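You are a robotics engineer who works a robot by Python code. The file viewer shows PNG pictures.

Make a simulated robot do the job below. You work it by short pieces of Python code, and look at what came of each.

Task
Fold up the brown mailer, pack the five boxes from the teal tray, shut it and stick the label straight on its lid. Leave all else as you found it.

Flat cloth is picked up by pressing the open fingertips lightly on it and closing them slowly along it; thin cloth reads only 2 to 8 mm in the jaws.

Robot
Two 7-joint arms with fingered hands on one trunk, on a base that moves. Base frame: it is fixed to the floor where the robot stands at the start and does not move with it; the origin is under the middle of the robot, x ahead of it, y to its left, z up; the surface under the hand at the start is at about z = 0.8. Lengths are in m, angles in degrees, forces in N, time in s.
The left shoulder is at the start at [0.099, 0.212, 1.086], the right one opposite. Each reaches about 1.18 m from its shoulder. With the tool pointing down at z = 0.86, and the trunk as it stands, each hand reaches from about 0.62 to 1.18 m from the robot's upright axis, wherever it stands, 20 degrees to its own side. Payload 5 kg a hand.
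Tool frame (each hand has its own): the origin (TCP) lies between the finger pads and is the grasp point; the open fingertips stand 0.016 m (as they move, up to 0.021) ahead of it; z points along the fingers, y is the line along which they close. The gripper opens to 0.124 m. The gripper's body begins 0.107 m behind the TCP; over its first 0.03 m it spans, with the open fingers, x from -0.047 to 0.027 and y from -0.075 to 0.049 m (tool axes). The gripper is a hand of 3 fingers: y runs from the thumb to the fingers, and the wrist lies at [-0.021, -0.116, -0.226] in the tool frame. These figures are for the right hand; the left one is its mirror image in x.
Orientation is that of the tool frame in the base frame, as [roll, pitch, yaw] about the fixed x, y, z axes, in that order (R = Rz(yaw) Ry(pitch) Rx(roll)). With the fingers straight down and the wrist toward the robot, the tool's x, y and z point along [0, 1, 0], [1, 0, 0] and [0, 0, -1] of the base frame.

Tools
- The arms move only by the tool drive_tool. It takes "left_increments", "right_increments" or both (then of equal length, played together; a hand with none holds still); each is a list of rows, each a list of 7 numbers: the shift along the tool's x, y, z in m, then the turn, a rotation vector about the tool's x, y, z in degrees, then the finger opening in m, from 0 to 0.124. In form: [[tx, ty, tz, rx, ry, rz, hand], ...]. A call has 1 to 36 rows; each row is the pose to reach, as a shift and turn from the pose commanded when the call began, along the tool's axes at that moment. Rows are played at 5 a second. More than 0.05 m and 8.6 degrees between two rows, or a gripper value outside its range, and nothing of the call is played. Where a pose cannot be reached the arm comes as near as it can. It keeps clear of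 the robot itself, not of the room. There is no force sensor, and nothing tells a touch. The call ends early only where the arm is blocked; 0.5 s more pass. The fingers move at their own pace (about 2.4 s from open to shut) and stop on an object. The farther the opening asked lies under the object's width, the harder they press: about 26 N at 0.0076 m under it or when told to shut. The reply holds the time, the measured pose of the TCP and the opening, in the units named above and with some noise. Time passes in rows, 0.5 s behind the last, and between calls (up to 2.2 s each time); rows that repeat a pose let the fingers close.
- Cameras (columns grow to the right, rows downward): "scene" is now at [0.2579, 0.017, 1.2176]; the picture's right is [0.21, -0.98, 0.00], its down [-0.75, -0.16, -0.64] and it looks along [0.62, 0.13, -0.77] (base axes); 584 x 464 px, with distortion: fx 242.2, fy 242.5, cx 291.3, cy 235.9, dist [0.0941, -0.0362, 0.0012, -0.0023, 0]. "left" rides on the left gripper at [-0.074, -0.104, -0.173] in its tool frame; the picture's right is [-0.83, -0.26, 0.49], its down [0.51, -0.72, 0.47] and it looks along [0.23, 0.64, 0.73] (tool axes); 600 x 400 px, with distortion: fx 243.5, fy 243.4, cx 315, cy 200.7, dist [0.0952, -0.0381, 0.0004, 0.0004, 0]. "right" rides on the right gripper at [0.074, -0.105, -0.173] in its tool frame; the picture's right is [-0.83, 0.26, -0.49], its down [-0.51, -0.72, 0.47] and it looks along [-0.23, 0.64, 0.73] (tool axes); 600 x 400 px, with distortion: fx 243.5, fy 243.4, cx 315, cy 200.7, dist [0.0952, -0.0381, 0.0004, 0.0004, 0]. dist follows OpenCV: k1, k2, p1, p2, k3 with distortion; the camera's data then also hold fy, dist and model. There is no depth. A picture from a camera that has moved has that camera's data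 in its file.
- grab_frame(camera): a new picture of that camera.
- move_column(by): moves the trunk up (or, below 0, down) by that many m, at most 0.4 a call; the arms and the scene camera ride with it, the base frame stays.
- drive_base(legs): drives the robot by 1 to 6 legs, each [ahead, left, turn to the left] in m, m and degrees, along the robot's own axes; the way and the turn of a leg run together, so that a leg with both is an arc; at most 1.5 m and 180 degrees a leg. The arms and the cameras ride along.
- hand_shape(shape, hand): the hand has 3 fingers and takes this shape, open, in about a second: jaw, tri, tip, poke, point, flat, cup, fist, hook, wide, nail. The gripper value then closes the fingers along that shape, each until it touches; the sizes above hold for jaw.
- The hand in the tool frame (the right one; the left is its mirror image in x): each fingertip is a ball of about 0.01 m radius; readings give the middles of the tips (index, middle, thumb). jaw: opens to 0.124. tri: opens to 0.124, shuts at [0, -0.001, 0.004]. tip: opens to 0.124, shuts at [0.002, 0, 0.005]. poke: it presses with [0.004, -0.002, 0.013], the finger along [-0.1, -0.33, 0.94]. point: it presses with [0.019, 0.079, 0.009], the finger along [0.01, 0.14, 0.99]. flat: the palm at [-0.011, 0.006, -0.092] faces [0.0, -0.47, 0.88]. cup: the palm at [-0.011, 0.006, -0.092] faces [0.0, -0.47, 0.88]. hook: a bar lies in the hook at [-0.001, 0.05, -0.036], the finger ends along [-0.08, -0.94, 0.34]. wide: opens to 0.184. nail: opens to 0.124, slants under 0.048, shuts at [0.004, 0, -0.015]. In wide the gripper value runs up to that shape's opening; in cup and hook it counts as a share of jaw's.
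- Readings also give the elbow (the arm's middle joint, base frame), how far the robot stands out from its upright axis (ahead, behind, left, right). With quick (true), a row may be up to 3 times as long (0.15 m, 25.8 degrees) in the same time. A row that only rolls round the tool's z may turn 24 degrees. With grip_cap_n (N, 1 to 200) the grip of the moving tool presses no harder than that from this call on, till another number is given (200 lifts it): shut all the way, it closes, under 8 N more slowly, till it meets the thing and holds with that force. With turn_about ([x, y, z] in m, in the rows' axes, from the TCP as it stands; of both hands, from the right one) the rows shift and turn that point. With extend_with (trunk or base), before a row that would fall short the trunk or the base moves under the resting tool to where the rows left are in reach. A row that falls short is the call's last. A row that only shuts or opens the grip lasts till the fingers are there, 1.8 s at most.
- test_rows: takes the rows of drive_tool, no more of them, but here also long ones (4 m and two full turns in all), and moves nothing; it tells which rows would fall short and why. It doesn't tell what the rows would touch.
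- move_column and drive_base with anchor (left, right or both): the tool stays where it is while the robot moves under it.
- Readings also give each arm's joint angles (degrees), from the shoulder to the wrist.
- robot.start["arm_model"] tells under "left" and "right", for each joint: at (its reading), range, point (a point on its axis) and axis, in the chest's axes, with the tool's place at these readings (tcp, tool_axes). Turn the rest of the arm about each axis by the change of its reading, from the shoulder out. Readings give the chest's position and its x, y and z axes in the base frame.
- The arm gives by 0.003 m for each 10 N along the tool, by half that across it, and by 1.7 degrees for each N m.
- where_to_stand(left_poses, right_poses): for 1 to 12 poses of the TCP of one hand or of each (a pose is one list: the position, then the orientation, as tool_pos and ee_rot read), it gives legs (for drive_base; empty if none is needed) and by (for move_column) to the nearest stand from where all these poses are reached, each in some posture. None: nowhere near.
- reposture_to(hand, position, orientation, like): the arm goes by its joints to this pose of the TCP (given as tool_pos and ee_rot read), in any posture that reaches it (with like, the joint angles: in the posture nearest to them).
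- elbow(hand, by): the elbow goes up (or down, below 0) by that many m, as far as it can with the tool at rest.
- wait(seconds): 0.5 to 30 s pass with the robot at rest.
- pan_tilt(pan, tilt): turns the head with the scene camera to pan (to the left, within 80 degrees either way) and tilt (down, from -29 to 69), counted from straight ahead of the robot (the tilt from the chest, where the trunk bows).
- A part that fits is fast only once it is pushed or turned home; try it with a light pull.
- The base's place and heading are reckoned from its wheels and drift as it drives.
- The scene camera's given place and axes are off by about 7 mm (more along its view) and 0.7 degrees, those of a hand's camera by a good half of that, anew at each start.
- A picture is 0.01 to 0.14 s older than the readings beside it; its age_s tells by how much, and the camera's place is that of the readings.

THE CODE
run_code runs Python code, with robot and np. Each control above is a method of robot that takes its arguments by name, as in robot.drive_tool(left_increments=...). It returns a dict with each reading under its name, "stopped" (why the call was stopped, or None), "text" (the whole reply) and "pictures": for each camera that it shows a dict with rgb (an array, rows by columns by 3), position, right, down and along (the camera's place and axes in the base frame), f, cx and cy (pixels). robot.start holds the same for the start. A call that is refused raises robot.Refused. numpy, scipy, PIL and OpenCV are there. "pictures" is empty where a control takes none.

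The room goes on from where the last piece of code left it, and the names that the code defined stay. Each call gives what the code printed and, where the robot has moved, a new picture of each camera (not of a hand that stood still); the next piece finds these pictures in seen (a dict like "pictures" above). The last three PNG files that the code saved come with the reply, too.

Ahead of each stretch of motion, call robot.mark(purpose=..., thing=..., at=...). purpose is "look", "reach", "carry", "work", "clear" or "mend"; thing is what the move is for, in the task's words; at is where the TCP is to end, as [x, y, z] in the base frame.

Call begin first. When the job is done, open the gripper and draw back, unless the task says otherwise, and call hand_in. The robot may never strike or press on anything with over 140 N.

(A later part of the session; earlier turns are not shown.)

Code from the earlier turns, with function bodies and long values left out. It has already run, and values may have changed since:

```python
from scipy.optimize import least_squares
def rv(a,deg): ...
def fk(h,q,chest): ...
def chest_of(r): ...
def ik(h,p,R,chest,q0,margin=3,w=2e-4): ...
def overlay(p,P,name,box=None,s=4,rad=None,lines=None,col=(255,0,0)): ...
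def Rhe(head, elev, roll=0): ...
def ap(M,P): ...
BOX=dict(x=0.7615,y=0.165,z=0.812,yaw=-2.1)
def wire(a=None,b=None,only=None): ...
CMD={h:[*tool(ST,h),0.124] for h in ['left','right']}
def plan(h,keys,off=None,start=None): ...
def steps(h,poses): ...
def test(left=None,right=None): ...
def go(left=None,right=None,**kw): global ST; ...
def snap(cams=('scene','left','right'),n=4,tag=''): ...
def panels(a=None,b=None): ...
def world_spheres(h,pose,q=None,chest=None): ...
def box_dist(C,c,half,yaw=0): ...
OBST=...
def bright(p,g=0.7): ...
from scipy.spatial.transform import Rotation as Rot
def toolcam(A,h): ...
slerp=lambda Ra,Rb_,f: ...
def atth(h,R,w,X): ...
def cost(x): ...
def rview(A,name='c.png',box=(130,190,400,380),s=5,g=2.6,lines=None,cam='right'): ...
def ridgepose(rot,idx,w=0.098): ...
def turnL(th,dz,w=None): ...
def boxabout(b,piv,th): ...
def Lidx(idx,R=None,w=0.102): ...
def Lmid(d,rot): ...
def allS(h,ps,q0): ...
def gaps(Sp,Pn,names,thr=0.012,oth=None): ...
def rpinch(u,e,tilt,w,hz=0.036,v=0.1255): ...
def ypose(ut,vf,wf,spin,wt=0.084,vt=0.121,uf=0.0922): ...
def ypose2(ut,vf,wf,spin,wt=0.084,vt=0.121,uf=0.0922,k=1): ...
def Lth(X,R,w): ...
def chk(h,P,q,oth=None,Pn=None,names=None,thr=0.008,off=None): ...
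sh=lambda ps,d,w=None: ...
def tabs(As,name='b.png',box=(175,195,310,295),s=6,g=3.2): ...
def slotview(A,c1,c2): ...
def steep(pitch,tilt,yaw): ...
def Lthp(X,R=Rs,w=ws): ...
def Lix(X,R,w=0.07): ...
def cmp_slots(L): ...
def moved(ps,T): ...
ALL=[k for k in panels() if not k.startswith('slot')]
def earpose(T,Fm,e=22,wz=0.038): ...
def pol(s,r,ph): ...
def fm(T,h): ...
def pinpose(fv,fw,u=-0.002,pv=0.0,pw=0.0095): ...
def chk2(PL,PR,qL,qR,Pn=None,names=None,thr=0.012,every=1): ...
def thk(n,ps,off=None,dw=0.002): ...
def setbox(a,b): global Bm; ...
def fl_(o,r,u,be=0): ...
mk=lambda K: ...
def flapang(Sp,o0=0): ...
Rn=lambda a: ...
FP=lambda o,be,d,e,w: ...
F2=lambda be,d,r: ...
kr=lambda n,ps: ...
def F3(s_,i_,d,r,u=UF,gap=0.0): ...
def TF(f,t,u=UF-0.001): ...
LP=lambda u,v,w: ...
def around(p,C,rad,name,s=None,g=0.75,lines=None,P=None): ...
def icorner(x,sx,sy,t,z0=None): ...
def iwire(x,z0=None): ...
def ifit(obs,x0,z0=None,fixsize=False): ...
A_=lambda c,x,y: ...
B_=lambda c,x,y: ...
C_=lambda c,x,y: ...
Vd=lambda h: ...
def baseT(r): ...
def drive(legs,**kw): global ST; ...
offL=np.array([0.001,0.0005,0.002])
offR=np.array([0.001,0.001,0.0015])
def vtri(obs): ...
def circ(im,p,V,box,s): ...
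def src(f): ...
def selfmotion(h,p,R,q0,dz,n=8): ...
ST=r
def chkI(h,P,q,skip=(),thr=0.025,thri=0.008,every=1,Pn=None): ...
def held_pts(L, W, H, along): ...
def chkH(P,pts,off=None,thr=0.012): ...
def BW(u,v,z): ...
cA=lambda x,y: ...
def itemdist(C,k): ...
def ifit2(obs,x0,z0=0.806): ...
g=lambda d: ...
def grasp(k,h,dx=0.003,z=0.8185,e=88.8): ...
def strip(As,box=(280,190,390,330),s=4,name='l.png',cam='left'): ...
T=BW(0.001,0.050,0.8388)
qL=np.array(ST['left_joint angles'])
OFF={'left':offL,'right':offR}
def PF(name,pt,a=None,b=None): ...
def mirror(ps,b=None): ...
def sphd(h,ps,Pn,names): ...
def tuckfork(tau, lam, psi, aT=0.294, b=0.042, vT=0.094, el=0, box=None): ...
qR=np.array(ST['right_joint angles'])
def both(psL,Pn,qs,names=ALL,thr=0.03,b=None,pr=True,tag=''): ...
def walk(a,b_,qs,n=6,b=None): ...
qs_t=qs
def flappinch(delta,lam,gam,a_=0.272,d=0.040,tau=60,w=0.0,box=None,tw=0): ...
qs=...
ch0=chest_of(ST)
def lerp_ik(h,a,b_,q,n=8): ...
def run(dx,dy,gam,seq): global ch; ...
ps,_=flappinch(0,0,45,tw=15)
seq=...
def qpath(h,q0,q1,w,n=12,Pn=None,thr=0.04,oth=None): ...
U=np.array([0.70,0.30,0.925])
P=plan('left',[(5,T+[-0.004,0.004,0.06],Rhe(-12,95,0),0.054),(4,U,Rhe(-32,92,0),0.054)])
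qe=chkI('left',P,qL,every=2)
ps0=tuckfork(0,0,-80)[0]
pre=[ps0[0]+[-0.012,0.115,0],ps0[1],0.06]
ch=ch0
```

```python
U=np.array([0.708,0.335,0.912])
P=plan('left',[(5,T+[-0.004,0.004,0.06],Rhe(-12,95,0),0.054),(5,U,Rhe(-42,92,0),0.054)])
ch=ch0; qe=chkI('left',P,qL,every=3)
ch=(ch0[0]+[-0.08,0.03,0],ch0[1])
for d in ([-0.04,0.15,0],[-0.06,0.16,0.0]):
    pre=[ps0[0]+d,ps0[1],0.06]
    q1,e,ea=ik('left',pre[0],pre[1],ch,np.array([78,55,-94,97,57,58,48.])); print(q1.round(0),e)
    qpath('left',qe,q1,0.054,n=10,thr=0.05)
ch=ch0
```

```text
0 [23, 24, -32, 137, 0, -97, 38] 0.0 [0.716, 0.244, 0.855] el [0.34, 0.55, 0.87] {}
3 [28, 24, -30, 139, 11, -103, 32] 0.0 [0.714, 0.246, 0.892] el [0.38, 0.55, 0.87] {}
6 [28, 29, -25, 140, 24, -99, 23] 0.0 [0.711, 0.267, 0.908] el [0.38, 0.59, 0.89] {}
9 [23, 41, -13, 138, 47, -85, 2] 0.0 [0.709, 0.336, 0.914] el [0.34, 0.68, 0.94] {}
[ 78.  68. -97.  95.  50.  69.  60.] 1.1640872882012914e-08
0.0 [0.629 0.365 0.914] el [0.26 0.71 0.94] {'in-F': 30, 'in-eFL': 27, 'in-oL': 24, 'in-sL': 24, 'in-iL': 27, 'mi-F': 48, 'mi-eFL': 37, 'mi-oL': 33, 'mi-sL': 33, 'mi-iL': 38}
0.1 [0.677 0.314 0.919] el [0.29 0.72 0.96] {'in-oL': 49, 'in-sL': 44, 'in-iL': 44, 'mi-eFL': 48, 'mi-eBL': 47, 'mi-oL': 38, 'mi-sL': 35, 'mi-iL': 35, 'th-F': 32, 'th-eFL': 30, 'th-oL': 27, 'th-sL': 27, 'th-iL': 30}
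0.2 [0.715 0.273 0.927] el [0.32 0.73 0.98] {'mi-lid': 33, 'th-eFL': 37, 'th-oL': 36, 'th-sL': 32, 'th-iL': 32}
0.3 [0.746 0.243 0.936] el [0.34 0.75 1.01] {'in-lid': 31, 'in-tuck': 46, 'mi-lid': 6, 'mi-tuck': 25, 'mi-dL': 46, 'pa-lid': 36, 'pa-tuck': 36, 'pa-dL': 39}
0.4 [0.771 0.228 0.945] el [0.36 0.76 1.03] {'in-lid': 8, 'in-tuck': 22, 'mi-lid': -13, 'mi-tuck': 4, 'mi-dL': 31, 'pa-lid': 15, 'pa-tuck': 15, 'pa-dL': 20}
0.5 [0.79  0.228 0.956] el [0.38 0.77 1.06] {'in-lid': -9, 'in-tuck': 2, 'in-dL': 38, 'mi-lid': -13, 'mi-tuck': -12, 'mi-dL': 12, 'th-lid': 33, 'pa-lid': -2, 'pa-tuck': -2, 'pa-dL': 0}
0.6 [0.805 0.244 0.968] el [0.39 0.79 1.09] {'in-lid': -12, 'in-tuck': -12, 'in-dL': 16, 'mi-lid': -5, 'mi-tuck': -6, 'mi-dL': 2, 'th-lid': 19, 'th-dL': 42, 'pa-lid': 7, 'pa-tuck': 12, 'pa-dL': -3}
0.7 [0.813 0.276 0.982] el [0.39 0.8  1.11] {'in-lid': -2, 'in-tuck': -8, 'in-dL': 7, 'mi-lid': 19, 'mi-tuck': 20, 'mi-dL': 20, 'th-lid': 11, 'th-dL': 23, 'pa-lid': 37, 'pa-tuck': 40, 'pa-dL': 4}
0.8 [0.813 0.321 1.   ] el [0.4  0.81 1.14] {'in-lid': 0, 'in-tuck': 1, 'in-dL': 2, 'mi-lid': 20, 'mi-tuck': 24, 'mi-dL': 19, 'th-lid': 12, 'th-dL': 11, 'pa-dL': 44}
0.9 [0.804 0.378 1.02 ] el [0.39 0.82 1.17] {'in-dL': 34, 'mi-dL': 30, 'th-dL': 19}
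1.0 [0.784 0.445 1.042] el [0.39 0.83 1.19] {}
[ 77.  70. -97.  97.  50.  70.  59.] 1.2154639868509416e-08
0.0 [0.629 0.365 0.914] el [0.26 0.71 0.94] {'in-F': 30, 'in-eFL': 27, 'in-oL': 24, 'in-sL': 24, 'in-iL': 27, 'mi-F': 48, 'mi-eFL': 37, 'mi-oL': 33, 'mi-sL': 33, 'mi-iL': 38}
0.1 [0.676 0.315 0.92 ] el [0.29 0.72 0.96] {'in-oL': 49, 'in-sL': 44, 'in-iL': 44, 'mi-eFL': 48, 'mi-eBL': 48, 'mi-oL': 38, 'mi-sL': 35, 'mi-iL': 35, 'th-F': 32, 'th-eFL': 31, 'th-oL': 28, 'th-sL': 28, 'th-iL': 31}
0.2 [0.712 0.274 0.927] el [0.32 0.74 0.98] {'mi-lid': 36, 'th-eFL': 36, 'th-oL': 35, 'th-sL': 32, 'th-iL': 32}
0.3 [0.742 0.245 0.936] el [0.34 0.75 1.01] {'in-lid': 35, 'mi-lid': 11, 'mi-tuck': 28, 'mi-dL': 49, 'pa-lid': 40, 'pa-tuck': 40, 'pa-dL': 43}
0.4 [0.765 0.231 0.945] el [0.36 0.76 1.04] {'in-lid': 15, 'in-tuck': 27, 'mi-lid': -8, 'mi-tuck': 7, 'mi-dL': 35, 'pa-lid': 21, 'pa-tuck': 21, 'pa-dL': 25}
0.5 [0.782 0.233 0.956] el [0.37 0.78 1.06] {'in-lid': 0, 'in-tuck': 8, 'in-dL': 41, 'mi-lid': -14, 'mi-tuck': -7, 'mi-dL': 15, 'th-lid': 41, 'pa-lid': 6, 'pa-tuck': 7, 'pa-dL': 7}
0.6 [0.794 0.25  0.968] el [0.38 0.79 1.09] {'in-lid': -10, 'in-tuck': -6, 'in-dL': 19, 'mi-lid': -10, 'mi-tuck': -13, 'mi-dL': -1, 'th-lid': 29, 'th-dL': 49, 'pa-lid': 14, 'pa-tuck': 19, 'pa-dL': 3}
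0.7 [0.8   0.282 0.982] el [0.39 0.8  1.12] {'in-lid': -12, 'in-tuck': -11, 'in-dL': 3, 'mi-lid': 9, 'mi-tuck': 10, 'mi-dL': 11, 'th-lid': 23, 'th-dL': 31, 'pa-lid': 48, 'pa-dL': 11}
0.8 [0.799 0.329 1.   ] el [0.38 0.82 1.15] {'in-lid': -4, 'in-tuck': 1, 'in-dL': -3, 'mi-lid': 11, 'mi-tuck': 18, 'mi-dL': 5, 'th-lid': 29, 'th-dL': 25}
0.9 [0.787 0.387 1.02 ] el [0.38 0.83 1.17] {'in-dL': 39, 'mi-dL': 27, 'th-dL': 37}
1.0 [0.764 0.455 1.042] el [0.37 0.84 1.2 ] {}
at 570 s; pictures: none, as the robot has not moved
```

```python
ch=(ch0[0]+[-0.08,0.03,0],ch0[1]); Pn=panels()
def minclear(h,q0,q1,w,n=10):
    m=1;dev=0; a=fk(h,q0,ch)[0]; b=fk(h,q1,ch)[0]
    for s in np.linspace(0,1,n+1):
        q=q0+(q1-q0)*s; p,R,J=fk(h,q,ch); g=gaps(world_spheres(h,[p,R,w],q,ch),Pn,['lid','tuck','dL','sL','F'],1); m=min(m*1e3,min(g.values()))/1e3
        dev=max(dev,np.linalg.norm(np.cross(p-a,b-a))/np.linalg.norm(b-a))
    return round(m,3),round(dev,3)
pre=[ps0[0]+[-0.04,0.15,0],ps0[1],0.06]
q1=ik('left',pre[0],pre[1],ch,np.array([78,55,-94,97,57,58,48.]))[0]
st=[fk('left',qe,ch)[0],fk('left',qe,ch)[1],0.054]
for S,hd,el in [((0.70,0.52,0.98),-45,60),((0.72,0.50,1.0),-30,45),((0.74,0.48,1.0),-25,30),((0.72,0.52,1.0),-15,30),((0.72,0.50,1.02),-20,15),((0.73,0.50,1.03),-30,0)]:
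    tg=[np.array(S),Rhe(hd,el,0),0.054]; q=lerp_ik('left',st,tg,qe,12)
    print(S,hd,el,q.round(0),fk('left',q,ch)[2][3].round(2),minclear('left',q,q1,0.054))
ch=ch0
```

```text
(0.7, 0.52, 0.98) -45 60 [  7.  39.  21. 124.  87. -61. -39.] [0.16 0.71 0.95] (-0.003, np.float64(0.078))
(0.72, 0.5, 1.0) -30 45 [  1.  32.  20. 130.  78. -39. -34.] [0.11 0.67 0.92] (-0.014, np.float64(0.079))
(0.74, 0.48, 1.0) -25 30 [ -0.  27.  15. 127.  93. -22. -57.] [0.09 0.63 0.9 ] (-0.016, np.float64(0.107))
(0.72, 0.52, 1.0) -15 30 [ -9.  35.  14. 130.  62.  -5. -24.] [0.05 0.68 0.95] (-0.006, np.float64(0.084))
(0.72, 0.5, 1.02) -20 15 [  1.   8.  24. 125. 116. -33. -87.] [0.09 0.48 0.85] (-0.02, np.float64(0.074))
(0.73, 0.5, 1.03) -30 0 [ 11.   0.  30. 113. 129. -56. -97.] [0.16 0.42 0.83] (-0.001, np.float64(0.019))
at 570 s; pictures: none, as the robot has not moved
```

```python
res=[]
st0=[U+offL,Rhe(-42,92,0),0.054]
for S,hd,el in [((0.70,0.44,0.95),-45,80),((0.70,0.48,0.97),-35,65),((0.70,0.46,0.98),-25,60),((0.70,0.50,0.99),-25,50)]:
    ch=ch0; q=lerp_ik('left',st0,[np.array(S),Rhe(hd,el,0),0.054],qe,8)
    ch=(ch0[0]+[-0.08,0.03,0],ch0[1])
    for E,hh in [((0.74,0.50,1.04),-70),((0.77,0.47,1.04),-78),((0.72,0.48,1.04),-55)]:
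        for like in ([78,55,-94,97,57,58,48.],[62,55,-72,100,45,52,55.]):
            q1=ik('left',np.array(E),Rhe(hh,0,-33),ch,np.array(like))[0]
            print(S,hd,el,q.round().astype(int).tolist(),E,hh,q1.round().astype(int).tolist(),minclear('left',q,q1,0.054))
ch=ch0
```

```text
(0.7, 0.44, 0.95) -45 80 [4, 46, 14, 137, 68, -70, -18] (0.74, 0.5, 1.04) -70 [73, 76, -97, 102, 56, 70, 50] (-0.01, np.float64(0.196))
(0.7, 0.44, 0.95) -45 80 [4, 46, 14, 137, 68, -70, -18] (0.74, 0.5, 1.04) -70 [49, 75, -68, 102, 50, 65, 55] (-0.007, np.float64(0.146))
(0.7, 0.44, 0.95) -45 80 [4, 46, 14, 137, 68, -70, -18] (0.77, 0.47, 1.04) -78 [77, 71, -97, 96, 51, 70, 59] (-0.011, np.float64(0.169))
(0.7, 0.44, 0.95) -45 80 [4, 46, 14, 137, 68, -70, -18] (0.77, 0.47, 1.04) -78 [55, 70, -69, 96, 42, 64, 65] (-0.008, np.float64(0.114))
(0.7, 0.44, 0.95) -45 80 [4, 46, 14, 137, 68, -70, -18] (0.72, 0.48, 1.04) -55 [69, 78, -97, 113, 71, 70, 27] (0.024, np.float64(0.2))
(0.7, 0.44, 0.95) -45 80 [4, 46, 14, 137, 68, -70, -18] (0.72, 0.48, 1.04) -55 [47, 78, -73, 113, 68, 65, 29] (0.017, np.float64(0.158))
(0.7, 0.48, 0.97) -35 65 [-7, 36, 28, 138, 73, -58, -25] (0.74, 0.5, 1.04) -70 [73, 76, -97, 102, 56, 70, 50] (-0.011, np.float64(0.19))
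(0.7, 0.48, 0.97) -35 65 [-7, 36, 28, 138, 73, -58, -25] (0.74, 0.5, 1.04) -70 [49, 75, -68, 102, 50, 65, 55] (0.012, np.float64(0.121))
(0.7, 0.48, 0.97) -35 65 [-7, 36, 28, 138, 73, -58, -25] (0.77, 0.47, 1.04) -78 [77, 71, -97, 96, 51, 70, 59] (-0.006, np.float64(0.149))
(0.7, 0.48, 0.97) -35 65 [-7, 36, 28, 138, 73, -58, -25] (0.77, 0.47, 1.04) -78 [55, 70, -69, 96, 42, 64, 65] (-0.008, np.float64(0.08))
(0.7, 0.48, 0.97) -35 65 [-7, 36, 28, 138, 73, -58, -25] (0.72, 0.48, 1.04) -55 [69, 78, -97, 113, 71, 70, 27] (0.02, np.float64(0.186))
(0.7, 0.48, 0.97) -35 65 [-7, 36, 28, 138, 73, -58, -25] (0.72, 0.48, 1.04) -55 [47, 78, -73, 113, 68, 65, 29] (0.033, np.float64(0.133))
(0.7, 0.46, 0.98) -25 60 [131, 108, -143, 141, 7, -13, 58] (0.74, 0.5, 1.04) -70 [73, 76, -97, 102, 56, 70, 50] (0.085, np.float64(0.023))
(0.7, 0.46, 0.98) -25 60 [131, 108, -143, 141, 7, -13, 58] (0.74, 0.5, 1.04) -70 [49, 75, -68, 102, 50, 65, 55] (0.082, np.float64(0.033))
(0.7, 0.46, 0.98) -25 60 [131, 108, -143, 141, 7, -13, 58] (0.77, 0.47, 1.04) -78 [77, 71, -97, 96, 51, 70, 59] (0.076, np.float64(0.019))
(0.7, 0.46, 0.98) -25 60 [131, 108, -143, 141, 7, -13, 58] (0.77, 0.47, 1.04) -78 [55, 70, -69, 96, 42, 64, 65] (0.073, np.float64(0.024))
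(0.7, 0.46, 0.98) -25 60 [131, 108, -143, 141, 7, -13, 58] (0.72, 0.48, 1.04) -55 [69, 78, -97, 113, 71, 70, 27] (0.092, np.float64(0.052))
(0.7, 0.46, 0.98) -25 60 [131, 108, -143, 141, 7, -13, 58] (0.72, 0.48, 1.04) -55 [47, 78, -73, 113, 68, 65, 29] (0.093, np.float64(0.054))
(0.7, 0.5, 0.99) -25 50 [127, 114, -140, 139, -56, -8, 116] (0.74, 0.5, 1.04) -70 [73, 76, -97, 102, 56, 70, 50] (0.085, np.float64(0.054))
(0.7, 0.5, 0.99) -25 50 [127, 114, -140, 139, -56, -8, 116] (0.74, 0.5, 1.04) -70 [49, 75, -68, 102, 50, 65, 55] (0.082, np.float64(0.054))
(0.7, 0.5, 0.99) -25 50 [127, 114, -140, 139, -56, -8, 116] (0.77, 0.47, 1.04) -78 [77, 71, -97, 96, 51, 70, 59] (0.076, np.float64(0.063))
(0.7, 0.5, 0.99) -25 50 [127, 114, -140, 139, -56, -8, 116] (0.77, 0.47, 1.04) -78 [55, 70, -69, 96, 42, 64, 65] (0.073, np.float64(0.055))
(0.7, 0.5, 0.99) -25 50 [127, 114, -140, 139, -56, -8, 116] (0.72, 0.48, 1.04) -55 [69, 78, -97, 113, 71, 70, 27] (0.092, np.float64(0.098))
(0.7, 0.5, 0.99) -25 50 [127, 114, -140, 139, -56, -8, 116] (0.72, 0.48, 1.04) -55 [47, 78, -73, 113, 68, 65, 29] (0.093, np.float64(0.091))
at 570 s; pictures: none, as the robot has not moved
```

```python
ch=ch0
U=np.array([0.708,0.335,0.912]); stU=[U+offL,Rhe(-42,92,0),0.054]
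qU=selfmotion('left',stU[0],stU[1],qe,0.27,9)[-1]; print(qU.round(0),fk('left',qU,ch)[2][3].round(2))
ch=(ch0[0]+[-0.08,0.03,0],ch0[1]); stU=[stU[0]+[-0.08,0.03,0],stU[1],0.054]
pre=[ps0[0]+[-0.012,0.10,0],ps0[1],0.06]
q1=ik('left',pre[0],pre[1],ch,np.array([78,55,-94,97,57,58,48.]))[0]
for s in np.linspace(0,1,7):
    p,R,_=fk('left',qU+(q1-qU)*s,ch); z=R[:,2]; hd=np.degrees(np.arctan2(z[1],z[0])); el=-np.degrees(np.arcsin(z[2]))
    print(p.round(3),round(hd),round(el),np.degrees(Rot.from_matrix(Rhe(hd,el,0).T@R).as_rotvec()).round(0))
for mid,hd,el,ro in [((0.71,0.44,0.97),-45,52,-10),((0.71,0.44,0.97),-50,50,-15),((0.71,0.44,0.97),-40,50,-5),((0.71,0.44,0.97),-60,48,-15)]:
    P=plan('left',[(7,mid,Rhe(hd,el,ro),None),(8,pre[0],pre[1],0.06)],start=stU)
    q=qU; out=[]; m=99
    for ps in P:
        Sp,q,e=allS('left',ps,q); out.append(q.round().astype(int).tolist()); m=min(m,min(gaps(Sp,Pn,['lid','tuck','dL','sL','F'],1).values()))
    print(hd,el,ro,'clear',m,[o[4:] for o in out[::2]],out[-1])
ch=ch0
```

```text
[ 77.  71. -81. 138.  48. -52.  33.] [0.45 0.81 1.21]
[0.629 0.366 0.914] 138 88 [   0.   -0. -180.]
[0.679 0.325 0.915] -87 75 [ -0.  -0. -47.]
[0.726 0.303 0.929] -82 59 [ -0.  -0. -44.]
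[0.767 0.299 0.953] -80 43 [ -0.  -0. -42.]
[0.797 0.315 0.983] -78 28 [ -0.  -0. -40.]
[0.813 0.348 1.014] -78 14 [  0.   0. -37.]
[0.812 0.395 1.042] -80 0 [  0.   0. -33.]
-45 52 -10 clear 16 [[42, -44, 35], [29, -28, 44], [1, -14, 71], [-66, -11, 140], [-90, -24, 169], [-90, -16, 169], [-46, 45, 121], [-36, 56, 122]] [26, 24, 1, 95, -36, 56, 122]
-50 50 -15 clear 16 [[43, -43, 35], [32, -25, 43], [-1, -10, 76], [-40, 0, 112], [-38, 13, 109], [-33, 26, 107], [-26, 39, 107], [-20, 51, 110]] [27, 34, -9, 95, -20, 51, 110]
-40 50 -5 clear 16 [[40, -44, 36], [22, -28, 48], [-13, -16, 82], [-69, -16, 139], [-91, -33, 169], [-90, -31, 169], [-47, 45, 119], [-37, 56, 122]] [26, 24, 2, 95, -37, 56, 122]
-60 48 -15 clear 16 [[47, -41, 31], [48, -19, 26], [35, 3, 40], [44, 19, 33], [47, 33, 34], [51, 47, 38], [55, 60, 45], [59, 70, 53]] [92, 61, -114, 95, 59, 70, 53]
at 570 s; pictures: none, as the robot has not moved
```

```python
ch=ch0
P=plan('left',[(5,T+[-0.004,0.004,0.06],Rhe(-12,95,0),0.054),(5,U,Rhe(-44,92,0),0.056)])
robot.mark(purpose='clear',thing='red box in the mailer',at=(U+offL).round(3).tolist())
r=go(P)
robot.mark(purpose='reach',thing='mailer lid, tuck flap',at=(ps0[0]).round(3).tolist())
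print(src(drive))
r=drive([[-0.08,0.03,0]]); print(r['stopped'],r['robot x, y, heading'])
r=robot.elbow(hand='left',by=0.27); ST=r
ch=chest_of(ST); qL=np.array(ST['left_joint angles']); qR=np.array(ST['right_joint angles']); print(qL,qR,ST['left_elbow'],ST['stopped'])
A166=snap(n=5)
for h in ('left','right'):
    p,R=toolcam(A166,h); print(h,p.round(4),(CMD[h][0]+OFF[h]).round(4),np.degrees(Rot.from_matrix(CMD[h][1].T@R).as_rotvec()).round(2))
f=around(A166['scene'],np.array([0.76,0.19,0.93]),0.22,'s.png',g=0.7,lines=wire())
```

```text
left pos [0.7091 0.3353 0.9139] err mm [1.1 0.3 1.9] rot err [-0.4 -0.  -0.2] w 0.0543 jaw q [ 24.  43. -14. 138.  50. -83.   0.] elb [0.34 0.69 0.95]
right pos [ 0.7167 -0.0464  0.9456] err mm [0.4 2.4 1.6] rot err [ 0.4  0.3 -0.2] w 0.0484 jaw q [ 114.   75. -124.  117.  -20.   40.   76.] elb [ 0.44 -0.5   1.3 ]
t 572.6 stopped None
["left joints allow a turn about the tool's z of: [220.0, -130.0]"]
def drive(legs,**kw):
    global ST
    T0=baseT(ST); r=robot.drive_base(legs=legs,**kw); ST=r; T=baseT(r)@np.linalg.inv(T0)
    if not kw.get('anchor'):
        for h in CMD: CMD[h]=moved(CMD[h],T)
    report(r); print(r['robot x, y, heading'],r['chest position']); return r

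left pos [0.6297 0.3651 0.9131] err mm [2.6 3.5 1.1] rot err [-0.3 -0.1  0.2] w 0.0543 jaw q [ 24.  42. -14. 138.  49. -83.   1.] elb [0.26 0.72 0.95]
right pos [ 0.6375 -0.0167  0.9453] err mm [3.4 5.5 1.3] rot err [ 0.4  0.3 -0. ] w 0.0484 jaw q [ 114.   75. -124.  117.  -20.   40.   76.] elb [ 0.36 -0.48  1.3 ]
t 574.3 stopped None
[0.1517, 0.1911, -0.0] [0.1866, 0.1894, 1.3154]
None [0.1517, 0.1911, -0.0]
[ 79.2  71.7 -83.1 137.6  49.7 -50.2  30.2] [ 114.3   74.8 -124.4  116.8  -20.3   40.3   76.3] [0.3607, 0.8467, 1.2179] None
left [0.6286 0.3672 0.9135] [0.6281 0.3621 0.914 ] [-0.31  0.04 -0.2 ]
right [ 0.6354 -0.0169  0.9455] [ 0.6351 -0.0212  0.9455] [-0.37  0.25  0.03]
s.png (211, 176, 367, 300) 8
at 577 s; pictures: scene, right, left, s.png
```

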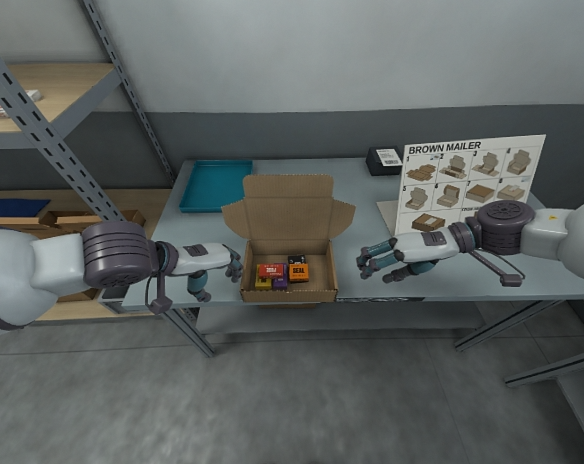

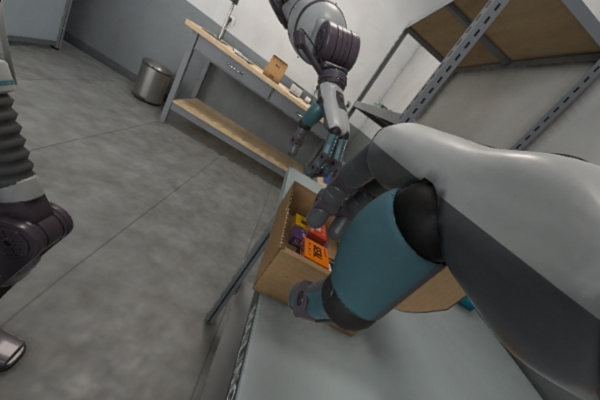

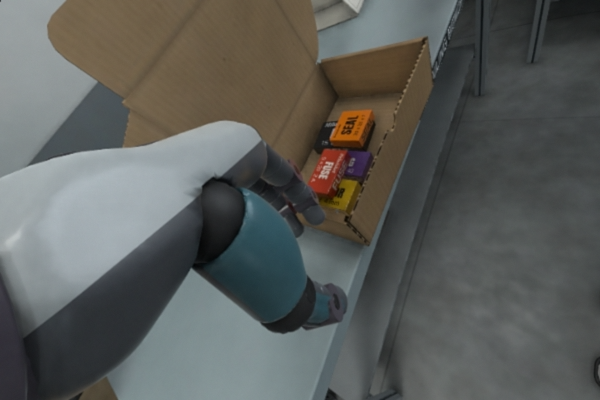

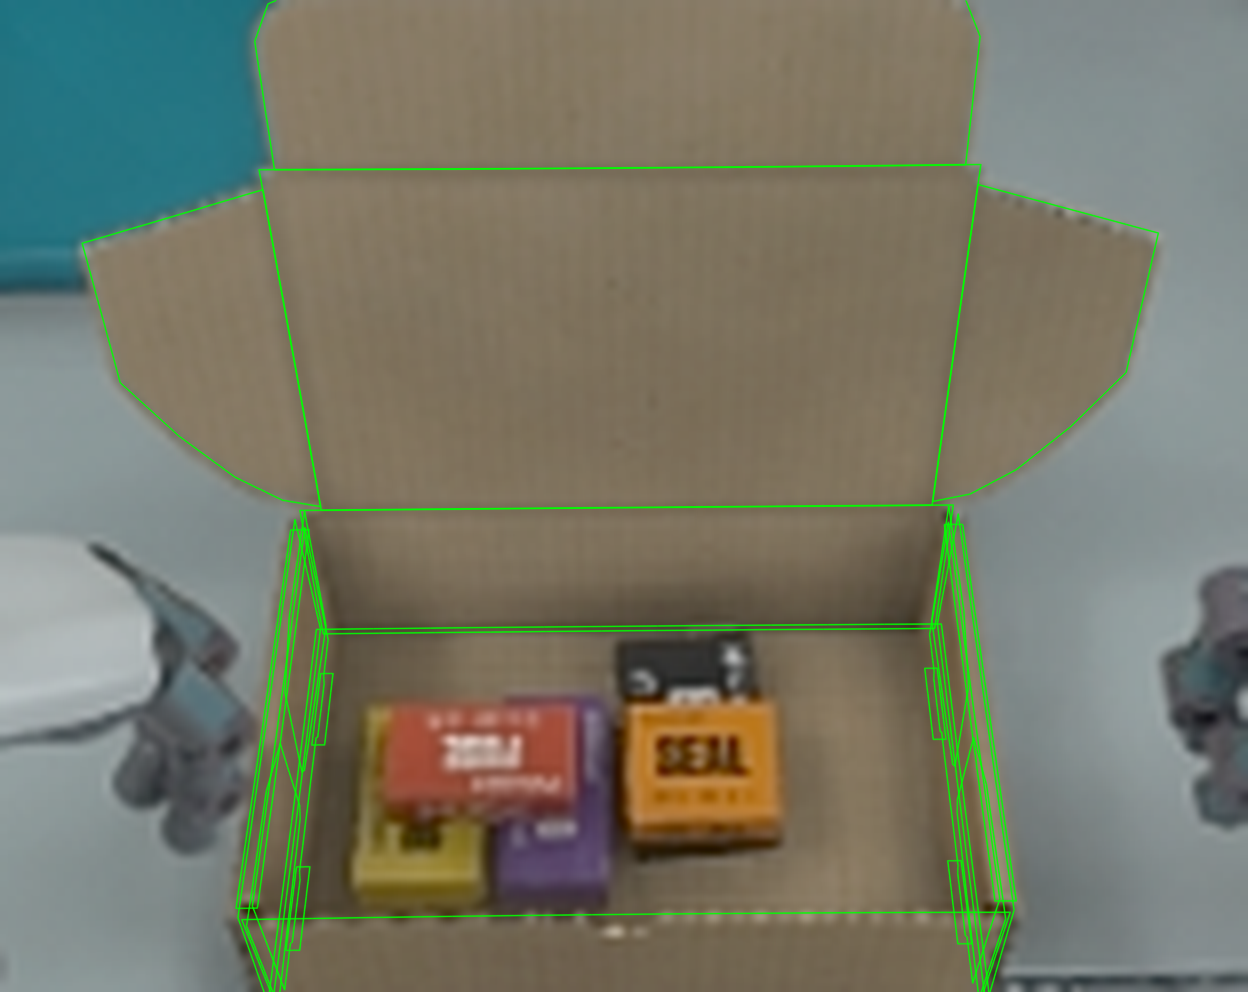

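```python
for h in ('left','right'):
    p,R=toolcam(A166,h); CMD[h][0]=p-OFF[h]
def cmd(h,ps): return [ps[0]-OFF[h],ps[1],ps[2]]
ps0=tuckfork(0,0,-80)[0]
pre=[ps0[0]+[-0.006,0.055,0],ps0[1],0.066]; preR=mirror(pre)
a=cmd('left',pre); b_=cmd('right',preR)
PL=plan('left',[(7,[0.70,0.40,0.985],Rhe(-75,50,-35),0.06),(5,a[0]+[-0.045,0.012,0],Rhe(-80,14,-36),0.066),(4,a[0],a[1],a[2])])
PR=plan('right',[(7,[0.70,-0.01,0.995],Rhe(84,32,18),0.06),(5,b_[0]+[-0.045,-0.012,0],Rhe(80,8,30),0.066),(4,b_[0],b_[1],b_[2])])
chk2(PL,PR,qL,qR,thr=0.025); test(PL,PR)
```

```text
0 L [ 79  76 -83 137  53 -42  27] 0.0 {} R [ 112   76 -123  116  -14   40   73] 0.0 {}
1 L [ 78  79 -83 135  56 -33  24] 0.0 {} R [ 109   76 -121  115   -8   40   69] 0.0 {}
2 L [ 78  81 -83 133  62 -25  20] 0.0 {} R [ 106   77 -119  114   -1   41   66] 0.0 {}
3 L [ 78  83 -84 131  71 -18  13] 0.0 {} R [ 104   76 -117  113    6   42   62] 0.0 {}
4 L [ 77  83 -84 129  88 -11  -3] 0.0 {} R [ 101   76 -115  112   13   43   59] 0.0 {}
5 L [ 61  83 -68 127 121  -9 -35] 0.0 {} R [  99   75 -114  111   19   45   56] 0.0 {}
6 L [ 38  80 -43 125 144 -11 -57] 0.0 {} R [  96   75 -112  110   25   47   54] 0.0 {}
7 L [ 26  75 -29 122 153 -15 -65] 0.0 {} R [  94   73 -111  108   32   49   52] 0.0 {}
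8 L [ 23  69 -23 118 158 -21 -68] 0.0 {} R [  92   72 -109  108   38   51   50] 0.0 {}
9 L [ 24  62 -21 115 160 -26 -70] 0.0 {} R [  90   70 -107  107   45   53   49] 0.0 {}
10 L [ 24  55 -19 111 161 -31 -70] 0.0 {} R [  88   68 -106  106   50   55   48] 0.0 {}
11 L [ 25  49 -17 108 161 -35 -71] 0.0 {} R [  87   65 -105  104   53   58   48] 0.0 {}
12 L [ 26  44 -16 104 161 -39 -71] 0.0 {} R [  86   63 -104  102   55   60   49] 0.0 {}
13 L [ 27  40 -15 101 161 -42 -72] 0.0 {} R [  85   61 -103  100   56   62   49] 0.0 {}
14 L [ 28  36 -14  99 161 -45 -73] 0.0 {'th-dL': 20} R [  84   60 -103   98   57   63   50] 0.0 {'th-dR': 20}
15 L [ 29  33 -14  96 161 -47 -73] 0.0 {'th-dL': 9} R [  84   59 -103   96   58   64   51] 0.0 {'th-dR': 10}
left 16 rows, max step [0.023 8.221]
right 16 rows, max step [0.021 6.371]
every row is in reach
left fingertips at the last pose, as now bent (base frame): [[0.831, 0.347, 1.078], [0.852, 0.351, 1.066], [0.798, 0.342, 1.01]]
right fingertips at the last pose, as now bent (base frame): [[0.831, 0.041, 1.076], [0.852, 0.037, 1.062], [0.801, 0.045, 1.012]]
at 577 s; pictures: scene
```

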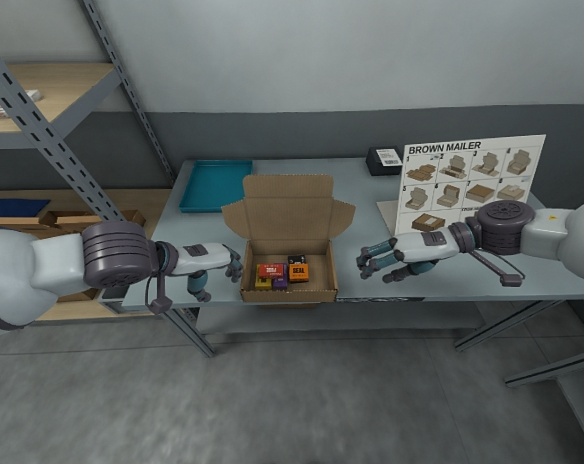

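```python
q1=ik('left',pre[0],pre[1],ch,np.array([80,60,-97,96,55,62,50.]))[0]; print(q1.round(0))
Pp=plan('left',[(7,[0.70,0.385,0.98],None,0.06),(5,a[0]+[-0.045,0.012,0],None,0.066),(4,a[0],None,a[2])])
PL=[]; q=qL.copy(); n=len(Pp)
for i,ps in enumerate(Pp):
    s=(i+1)/n; s=0.6*s+0.4*(3*s*s-2*s**3); qn=qL+(q1-qL)*s
    f_=lambda x:np.r_[(fk('left',np.r_[x,qn[4:]],ch)[0]-ps[0]-offL)*1e3,0.02*(x-qn[:4])]
    x=least_squares(f_,qn[:4]).x; p,R,_=fk('left',np.r_[x,qn[4:]],ch); PL.append([ps[0],R,ps[2]])
PL[-1][1]=a[1]; print(steps('left',PL))
chk2(PL,PR,qL,qR,thr=0.025,every=2)
for ax in ([1,0,0],[0,1,0]):
  for e in (-2,2):
    q=qL.copy()
    for i,ps in enumerate(PL): q=ik('left',ps[0]+offL,ps[1]@rv(ax,e*np.sin(np.pi*(i+1)/n)+1e-9),ch,q)[0]
    print(ax,e,q.round(0))
test(PL,PR)
```

```text
[ 80.  60. -97.  96.  55.  63.  53.]
(np.float64(0.02236956277959156), np.float64(7.464755020272132))
0 L [ 79  74 -82 137  50 -46  31] 0.0 {} R [ 112   76 -123  116  -14   40   73] 0.0 {}
2 L [ 77  78 -81 136  51 -34  33] 0.0 {} R [ 106   77 -119  114   -1   41   66] 0.0 {}
4 L [ 75  81 -81 133  52 -19  35] 0.0 {} R [ 101   76 -115  112   13   43   59] 0.0 {}
6 L [ 77  82 -85 128  58  -3  34] 0.0 {} R [  96   75 -112  110   25   47   54] 0.0 {}
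8 L [ 81  80 -91 123  53  15  43] 0.0 {} R [  92   72 -109  108   38   51   50] 0.0 {}
10 L [ 79  75 -91 116  53  31  47] 0.0 {} R [  88   68 -106  106   50   55   48] 0.0 {}
12 L [ 77  69 -90 108  52  45  51] 0.0 {} R [  86   63 -104  102   55   60   49] 0.0 {}
14 L [ 75  62 -90  99  52  56  54] 0.0 {'th-dL': 21} R [  84   60 -103   98   57   63   50] 0.0 {'th-dR': 20}
15 L [ 74  60 -89  96  51  60  55] 0.0 {'th-dL': 9} R [  84   59 -103   96   58   64   51] 0.0 {'th-dR': 10}
[1, 0, 0] -2 [ 60.  58. -70.  96.  41.  54.  62.]
[1, 0, 0] 2 [  85.   59. -104.   96.   58.   65.   51.]
[0, 1, 0] -2 [ 28.  27.  -6.  96. 149. -50. -64.]
[0, 1, 0] 2 [ 60.  58. -70.  96.  41.  54.  62.]
left 16 rows, max step [0.022 7.465]
right 16 rows, max step [0.021 6.371]
every row is in reach
left fingertips at the last pose, as now bent (base frame): [[0.831, 0.347, 1.078], [0.852, 0.351, 1.066], [0.798, 0.342, 1.01]]
right fingertips at the last pose, as now bent (base frame): [[0.831, 0.041, 1.076], [0.852, 0.037, 1.062], [0.801, 0.045, 1.012]]
at 577 s; pictures: scene
```

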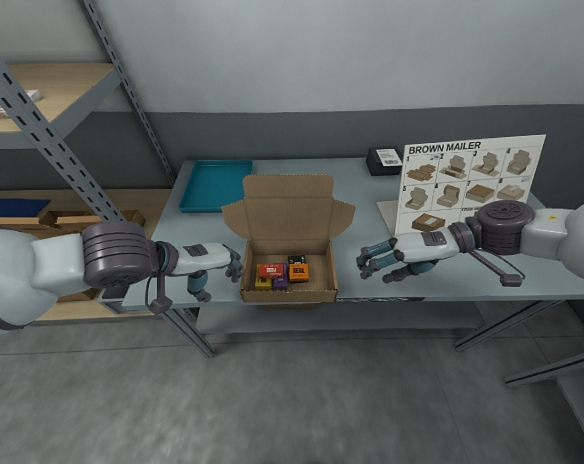

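```python
PL2=[[ps[0],ps[1]@rv([0.7071,0.7071,0],0.9*np.sin(np.pi*(i+1)/n)+1e-9),ps[2]] for i,ps in enumerate(PL)]
q=qL.copy()
for ps in PL2: q=ik('left',ps[0]+offL,ps[1],ch,q)[0]
print(q.round(0))
if q[5]>0:
    r=go(PL2,PR)
    ch=chest_of(ST); qL=np.array(ST['left_joint angles']); qR=np.array(ST['right_joint angles'])
    A167=snap(n=5)
    overlay(bright(A167['left'],0.7),None,'l.png',(0,0,600,400),2,lines=wire()); overlay(bright(A167['right'],0.7),None,'r.png',(0,0,600,400),2,lines=wire())
```

```text
[ 74.  60. -89.  96.  51.  60.  56.]
left pos [0.818  0.3492 1.042 ] err mm [ 1.2 -0.2  2.2] rot err [-0.1 -0.3  0.1] w 0.0642 jaw q [ 71.  60. -84.  96.  49.  59.  56.] elb [0.42 0.8  1.14]
right pos [0.8198 0.0379 1.0422] err mm [3.  1.2 1.9] rot err [0.4 0.2 0.2] w 0.0637 jaw q [  84.   58. -103.   96.   58.   64.   52.] elb [ 0.45 -0.41  1.18]
t 581.1 stopped None
["left joints allow a turn about the tool's z of: [360.0, -240.0]", "right joints allow a turn about the tool's z of: [240.0, -360.0]"]
at 581 s; pictures: scene, right, left, l.png, r.png
```

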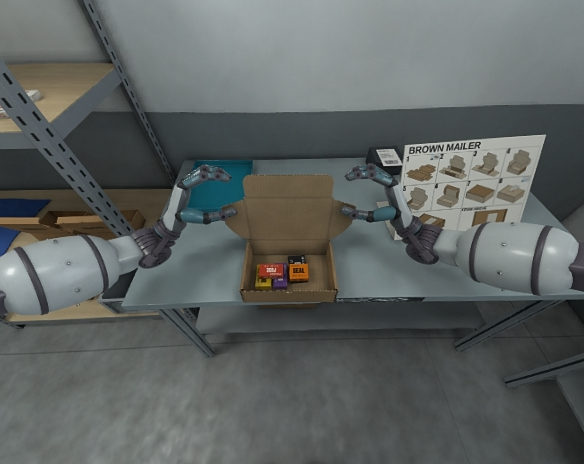

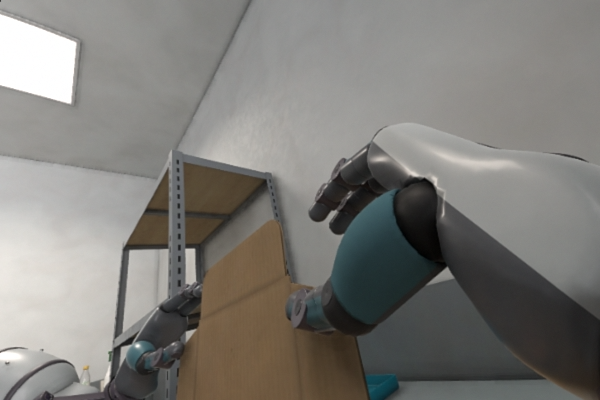

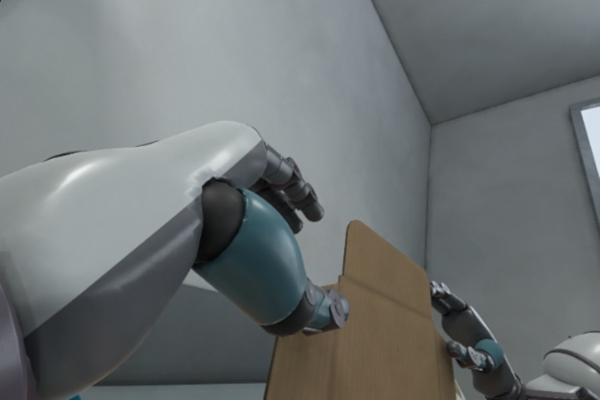

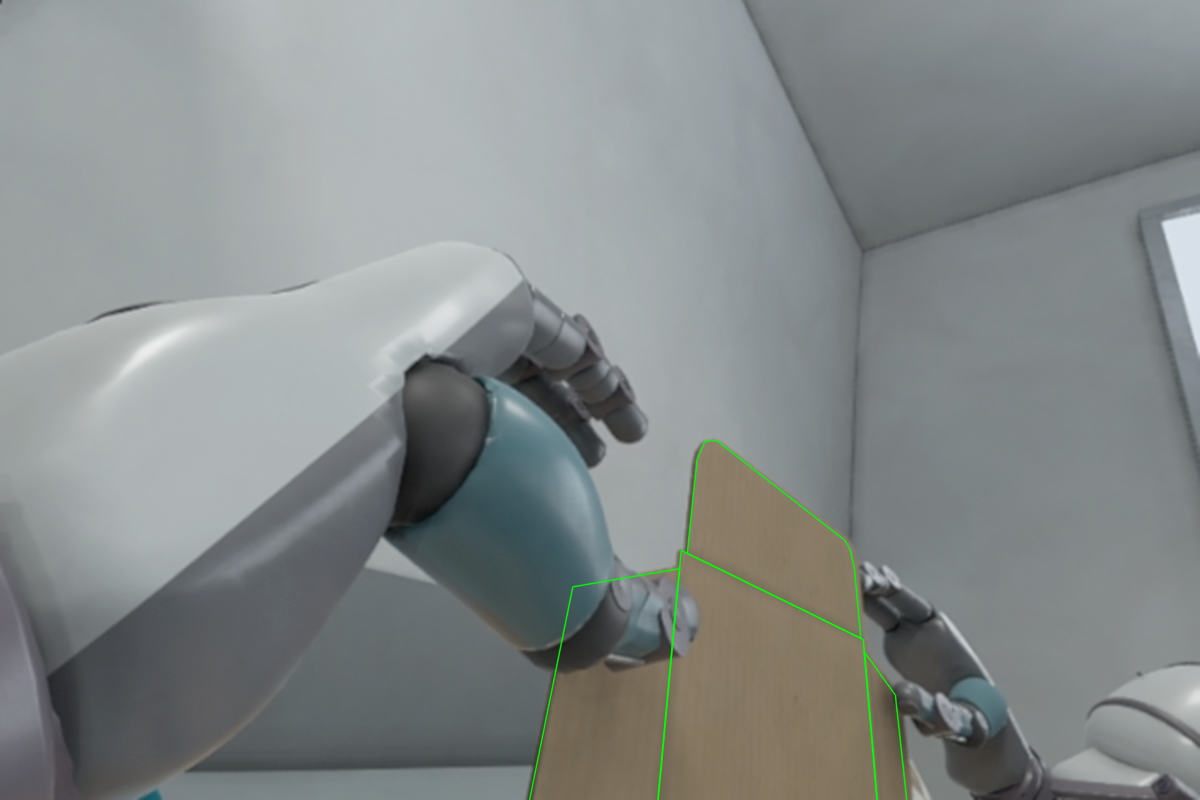

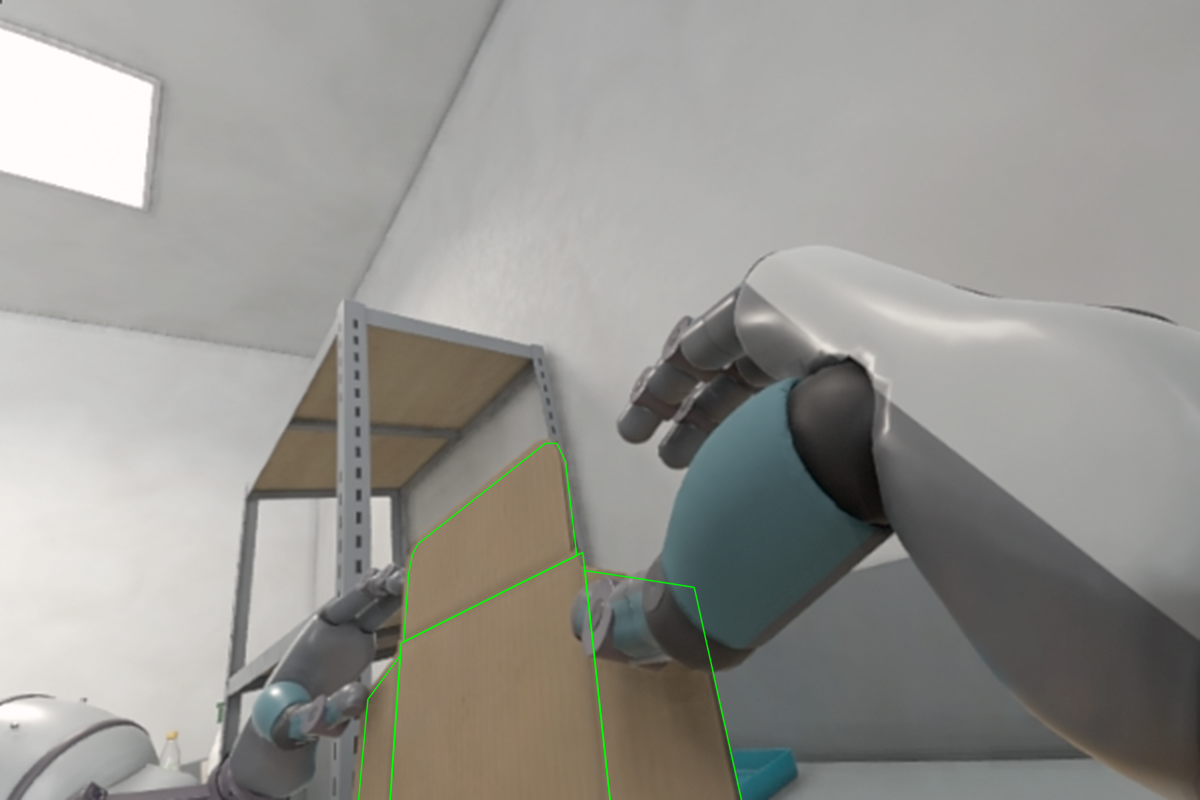

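```python
offL[:]=[0.0012,0.0,0.002]; offR[:]=[0.0028,0.001,0.0019]
def dual(poses,b=None): return [cmd('left',p) for p in poses],[cmd('right',mirror(p,b)) for p in poses]
cur=lambda h:[CMD[h][0]+OFF[h],CMD[h][1],CMD[h][2]]
Pin=plan('left',[(2,ps0[0]+[-0.0005,0.04,0],ps0[1],0.064),(3,ps0[0]+[0,0.004,0],ps0[1],0.06),(2,ps0[0],ps0[1],ps0[2])],start=cur('left'))
Pf=[];Pns=[]
for s in np.linspace(0,1,15)[1:]:
    s=0.7*s+0.3*(3*s*s-2*s**3); tau=108*s
    ps,x,l,Pn=tuckfork(tau,8*s,np.interp(tau,[0,25,50,75,108],[-80,-77,-72,-66,-59])); Pf.append(ps); Pns.append(Pn)
PL,PR=dual(Pin+Pf); print(steps('left',PL),steps('right',PR))
chk2(PL,PR,qL,qR,Pn=[panels()]*len(Pin)+Pns,thr=0.005,every=2)
robot.mark(purpose='work',thing='mailer lid, tuck flap creased',at=Pf[-1][0].round(3).tolist())
r=go(PL,PR)
ch=chest_of(ST); qL=np.array(ST['left_joint angles']); qR=np.array(ST['right_joint angles'])
A168=snap(n=4); Wv=wire({'tuck':108,'lid':8})
overlay(bright(A168['left'],0.7),None,'l.png',(0,0,600,400),2,lines=Wv); overlay(bright(A168['right'],0.7),None,'r.png',(0,0,600,400),2,lines=Wv)
f=around(A168['scene'],np.array([0.76,0.19,0.95]),0.24,'s.png',g=0.7,lines=Wv)
```

```text
(np.float64(0.014630860362973067), np.float64(7.641454420111415)) (np.float64(0.014630860362973067), np.float64(7.641454420111415))
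0 L [ 71  59 -85  96  49  58  56] 0.0 {} R [  84   58 -103   96   58   63   51] 0.0 {}
2 L [ 71  57 -84  96  50  56  55] 0.0 {'th-lid': 4, 'th-dL': 4} R [  84   56 -102   97   59   62   49] 0.0 {'th-lid': 4, 'th-dR': 4}
4 L [ 70  56 -84  97  51  55  52] 0.0 {'in-tuck': 3, 'th-lid': 3} R [  84   55 -102   97   60   61   47] 0.0 {'in-tuck': 3, 'th-lid': 3}
6 L [ 70  55 -84  97  51  54  52] 0.0 {'in-tuck': 0, 'th-lid': 0} R [  83   55 -102   97   61   61   46] 0.0 {'in-tuck': 0, 'th-lid': 0}
8 L [ 70  55 -83  96  47  58  46] 0.0 {'in-tuck': 0, 'th-lid': 0} R [  83   54 -101   96   57   64   40] 0.0 {'in-tuck': 0, 'th-lid': 0}
10 L [ 69  54 -82  95  43  62  39] 0.0 {'in-tuck': 0, 'th-lid': 0} R [  82   54 -100   95   52   68   33] 0.0 {'in-tuck': 0, 'th-lid': 0}
12 L [ 69  54 -81  95  38  65  30] 0.0 {'in-tuck': 0, 'th-lid': 0} R [ 82  54 -99  95  47  70  23] 0.0 {'in-tuck': 0, 'th-lid': 0}
14 L [ 68  55 -80  95  32  67  19] 0.0 {'in-tuck': 0, 'th-lid': 0, 'th-dL': 5} R [ 81  54 -98  95  41  71  11] 0.0 {'in-tuck': 0, 'th-lid': 0, 'th-dR': 5}
16 L [ 68  56 -79  96  25  66   8] 0.0 {'in-tuck': 0, 'th-lid': 0, 'th-dL': 4} R [ 82  56 -97  97  35  69   0] 0.0 {'in-tuck': 0, 'th-lid': 0, 'th-dR': 4}
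18 L [ 69  57 -78  98  18  64   0] 0.0 {'in-tuck': 0, 'th-lid': 0, 'th-dL': 3} R [ 82  57 -97  98  28  66  -9] 0.0 {'in-tuck': 0, 'th-lid': 0, 'th-dR': 3}
20 L [ 69  58 -78 100  13  61  -7] 0.0 {'in-tuck': 0, 'th-lid': 0, 'th-tuck': 4, 'th-dL': 2} R [ 83  58 -97 100  23  62 -16] 0.0 {'in-tuck': 0, 'th-lid': 0, 'th-tuck': 4, 'th-dR': 2}
left pos [0.7708 0.2841 1.0263] err mm [1.4 1.6 3.6] rot err [-0.3 -0.2  0.2] w 0.019 jaw q [ 69.  58. -78. 100.  13.  61.  -8.] elb [0.42 0.79 1.13]
right pos [0.7693 0.1057 1.0247] err mm [1.5 1.6 1.9] rot err [ 0.6  0.2 -0. ] w 0.0212 jaw q [ 83.  58. -96. 100.  24.  63. -16.] elb [ 0.45 -0.41  1.17]
t 585.8 stopped None
["left joints allow a turn about the tool's z of: [160.0, -170.0]", "right joints allow a turn about the tool's z of: [180.0, -110.0]"]
s.png (202, 165, 376, 303) 8
at 586 s; pictures: scene, right, left, l.png, r.png, s.png
```

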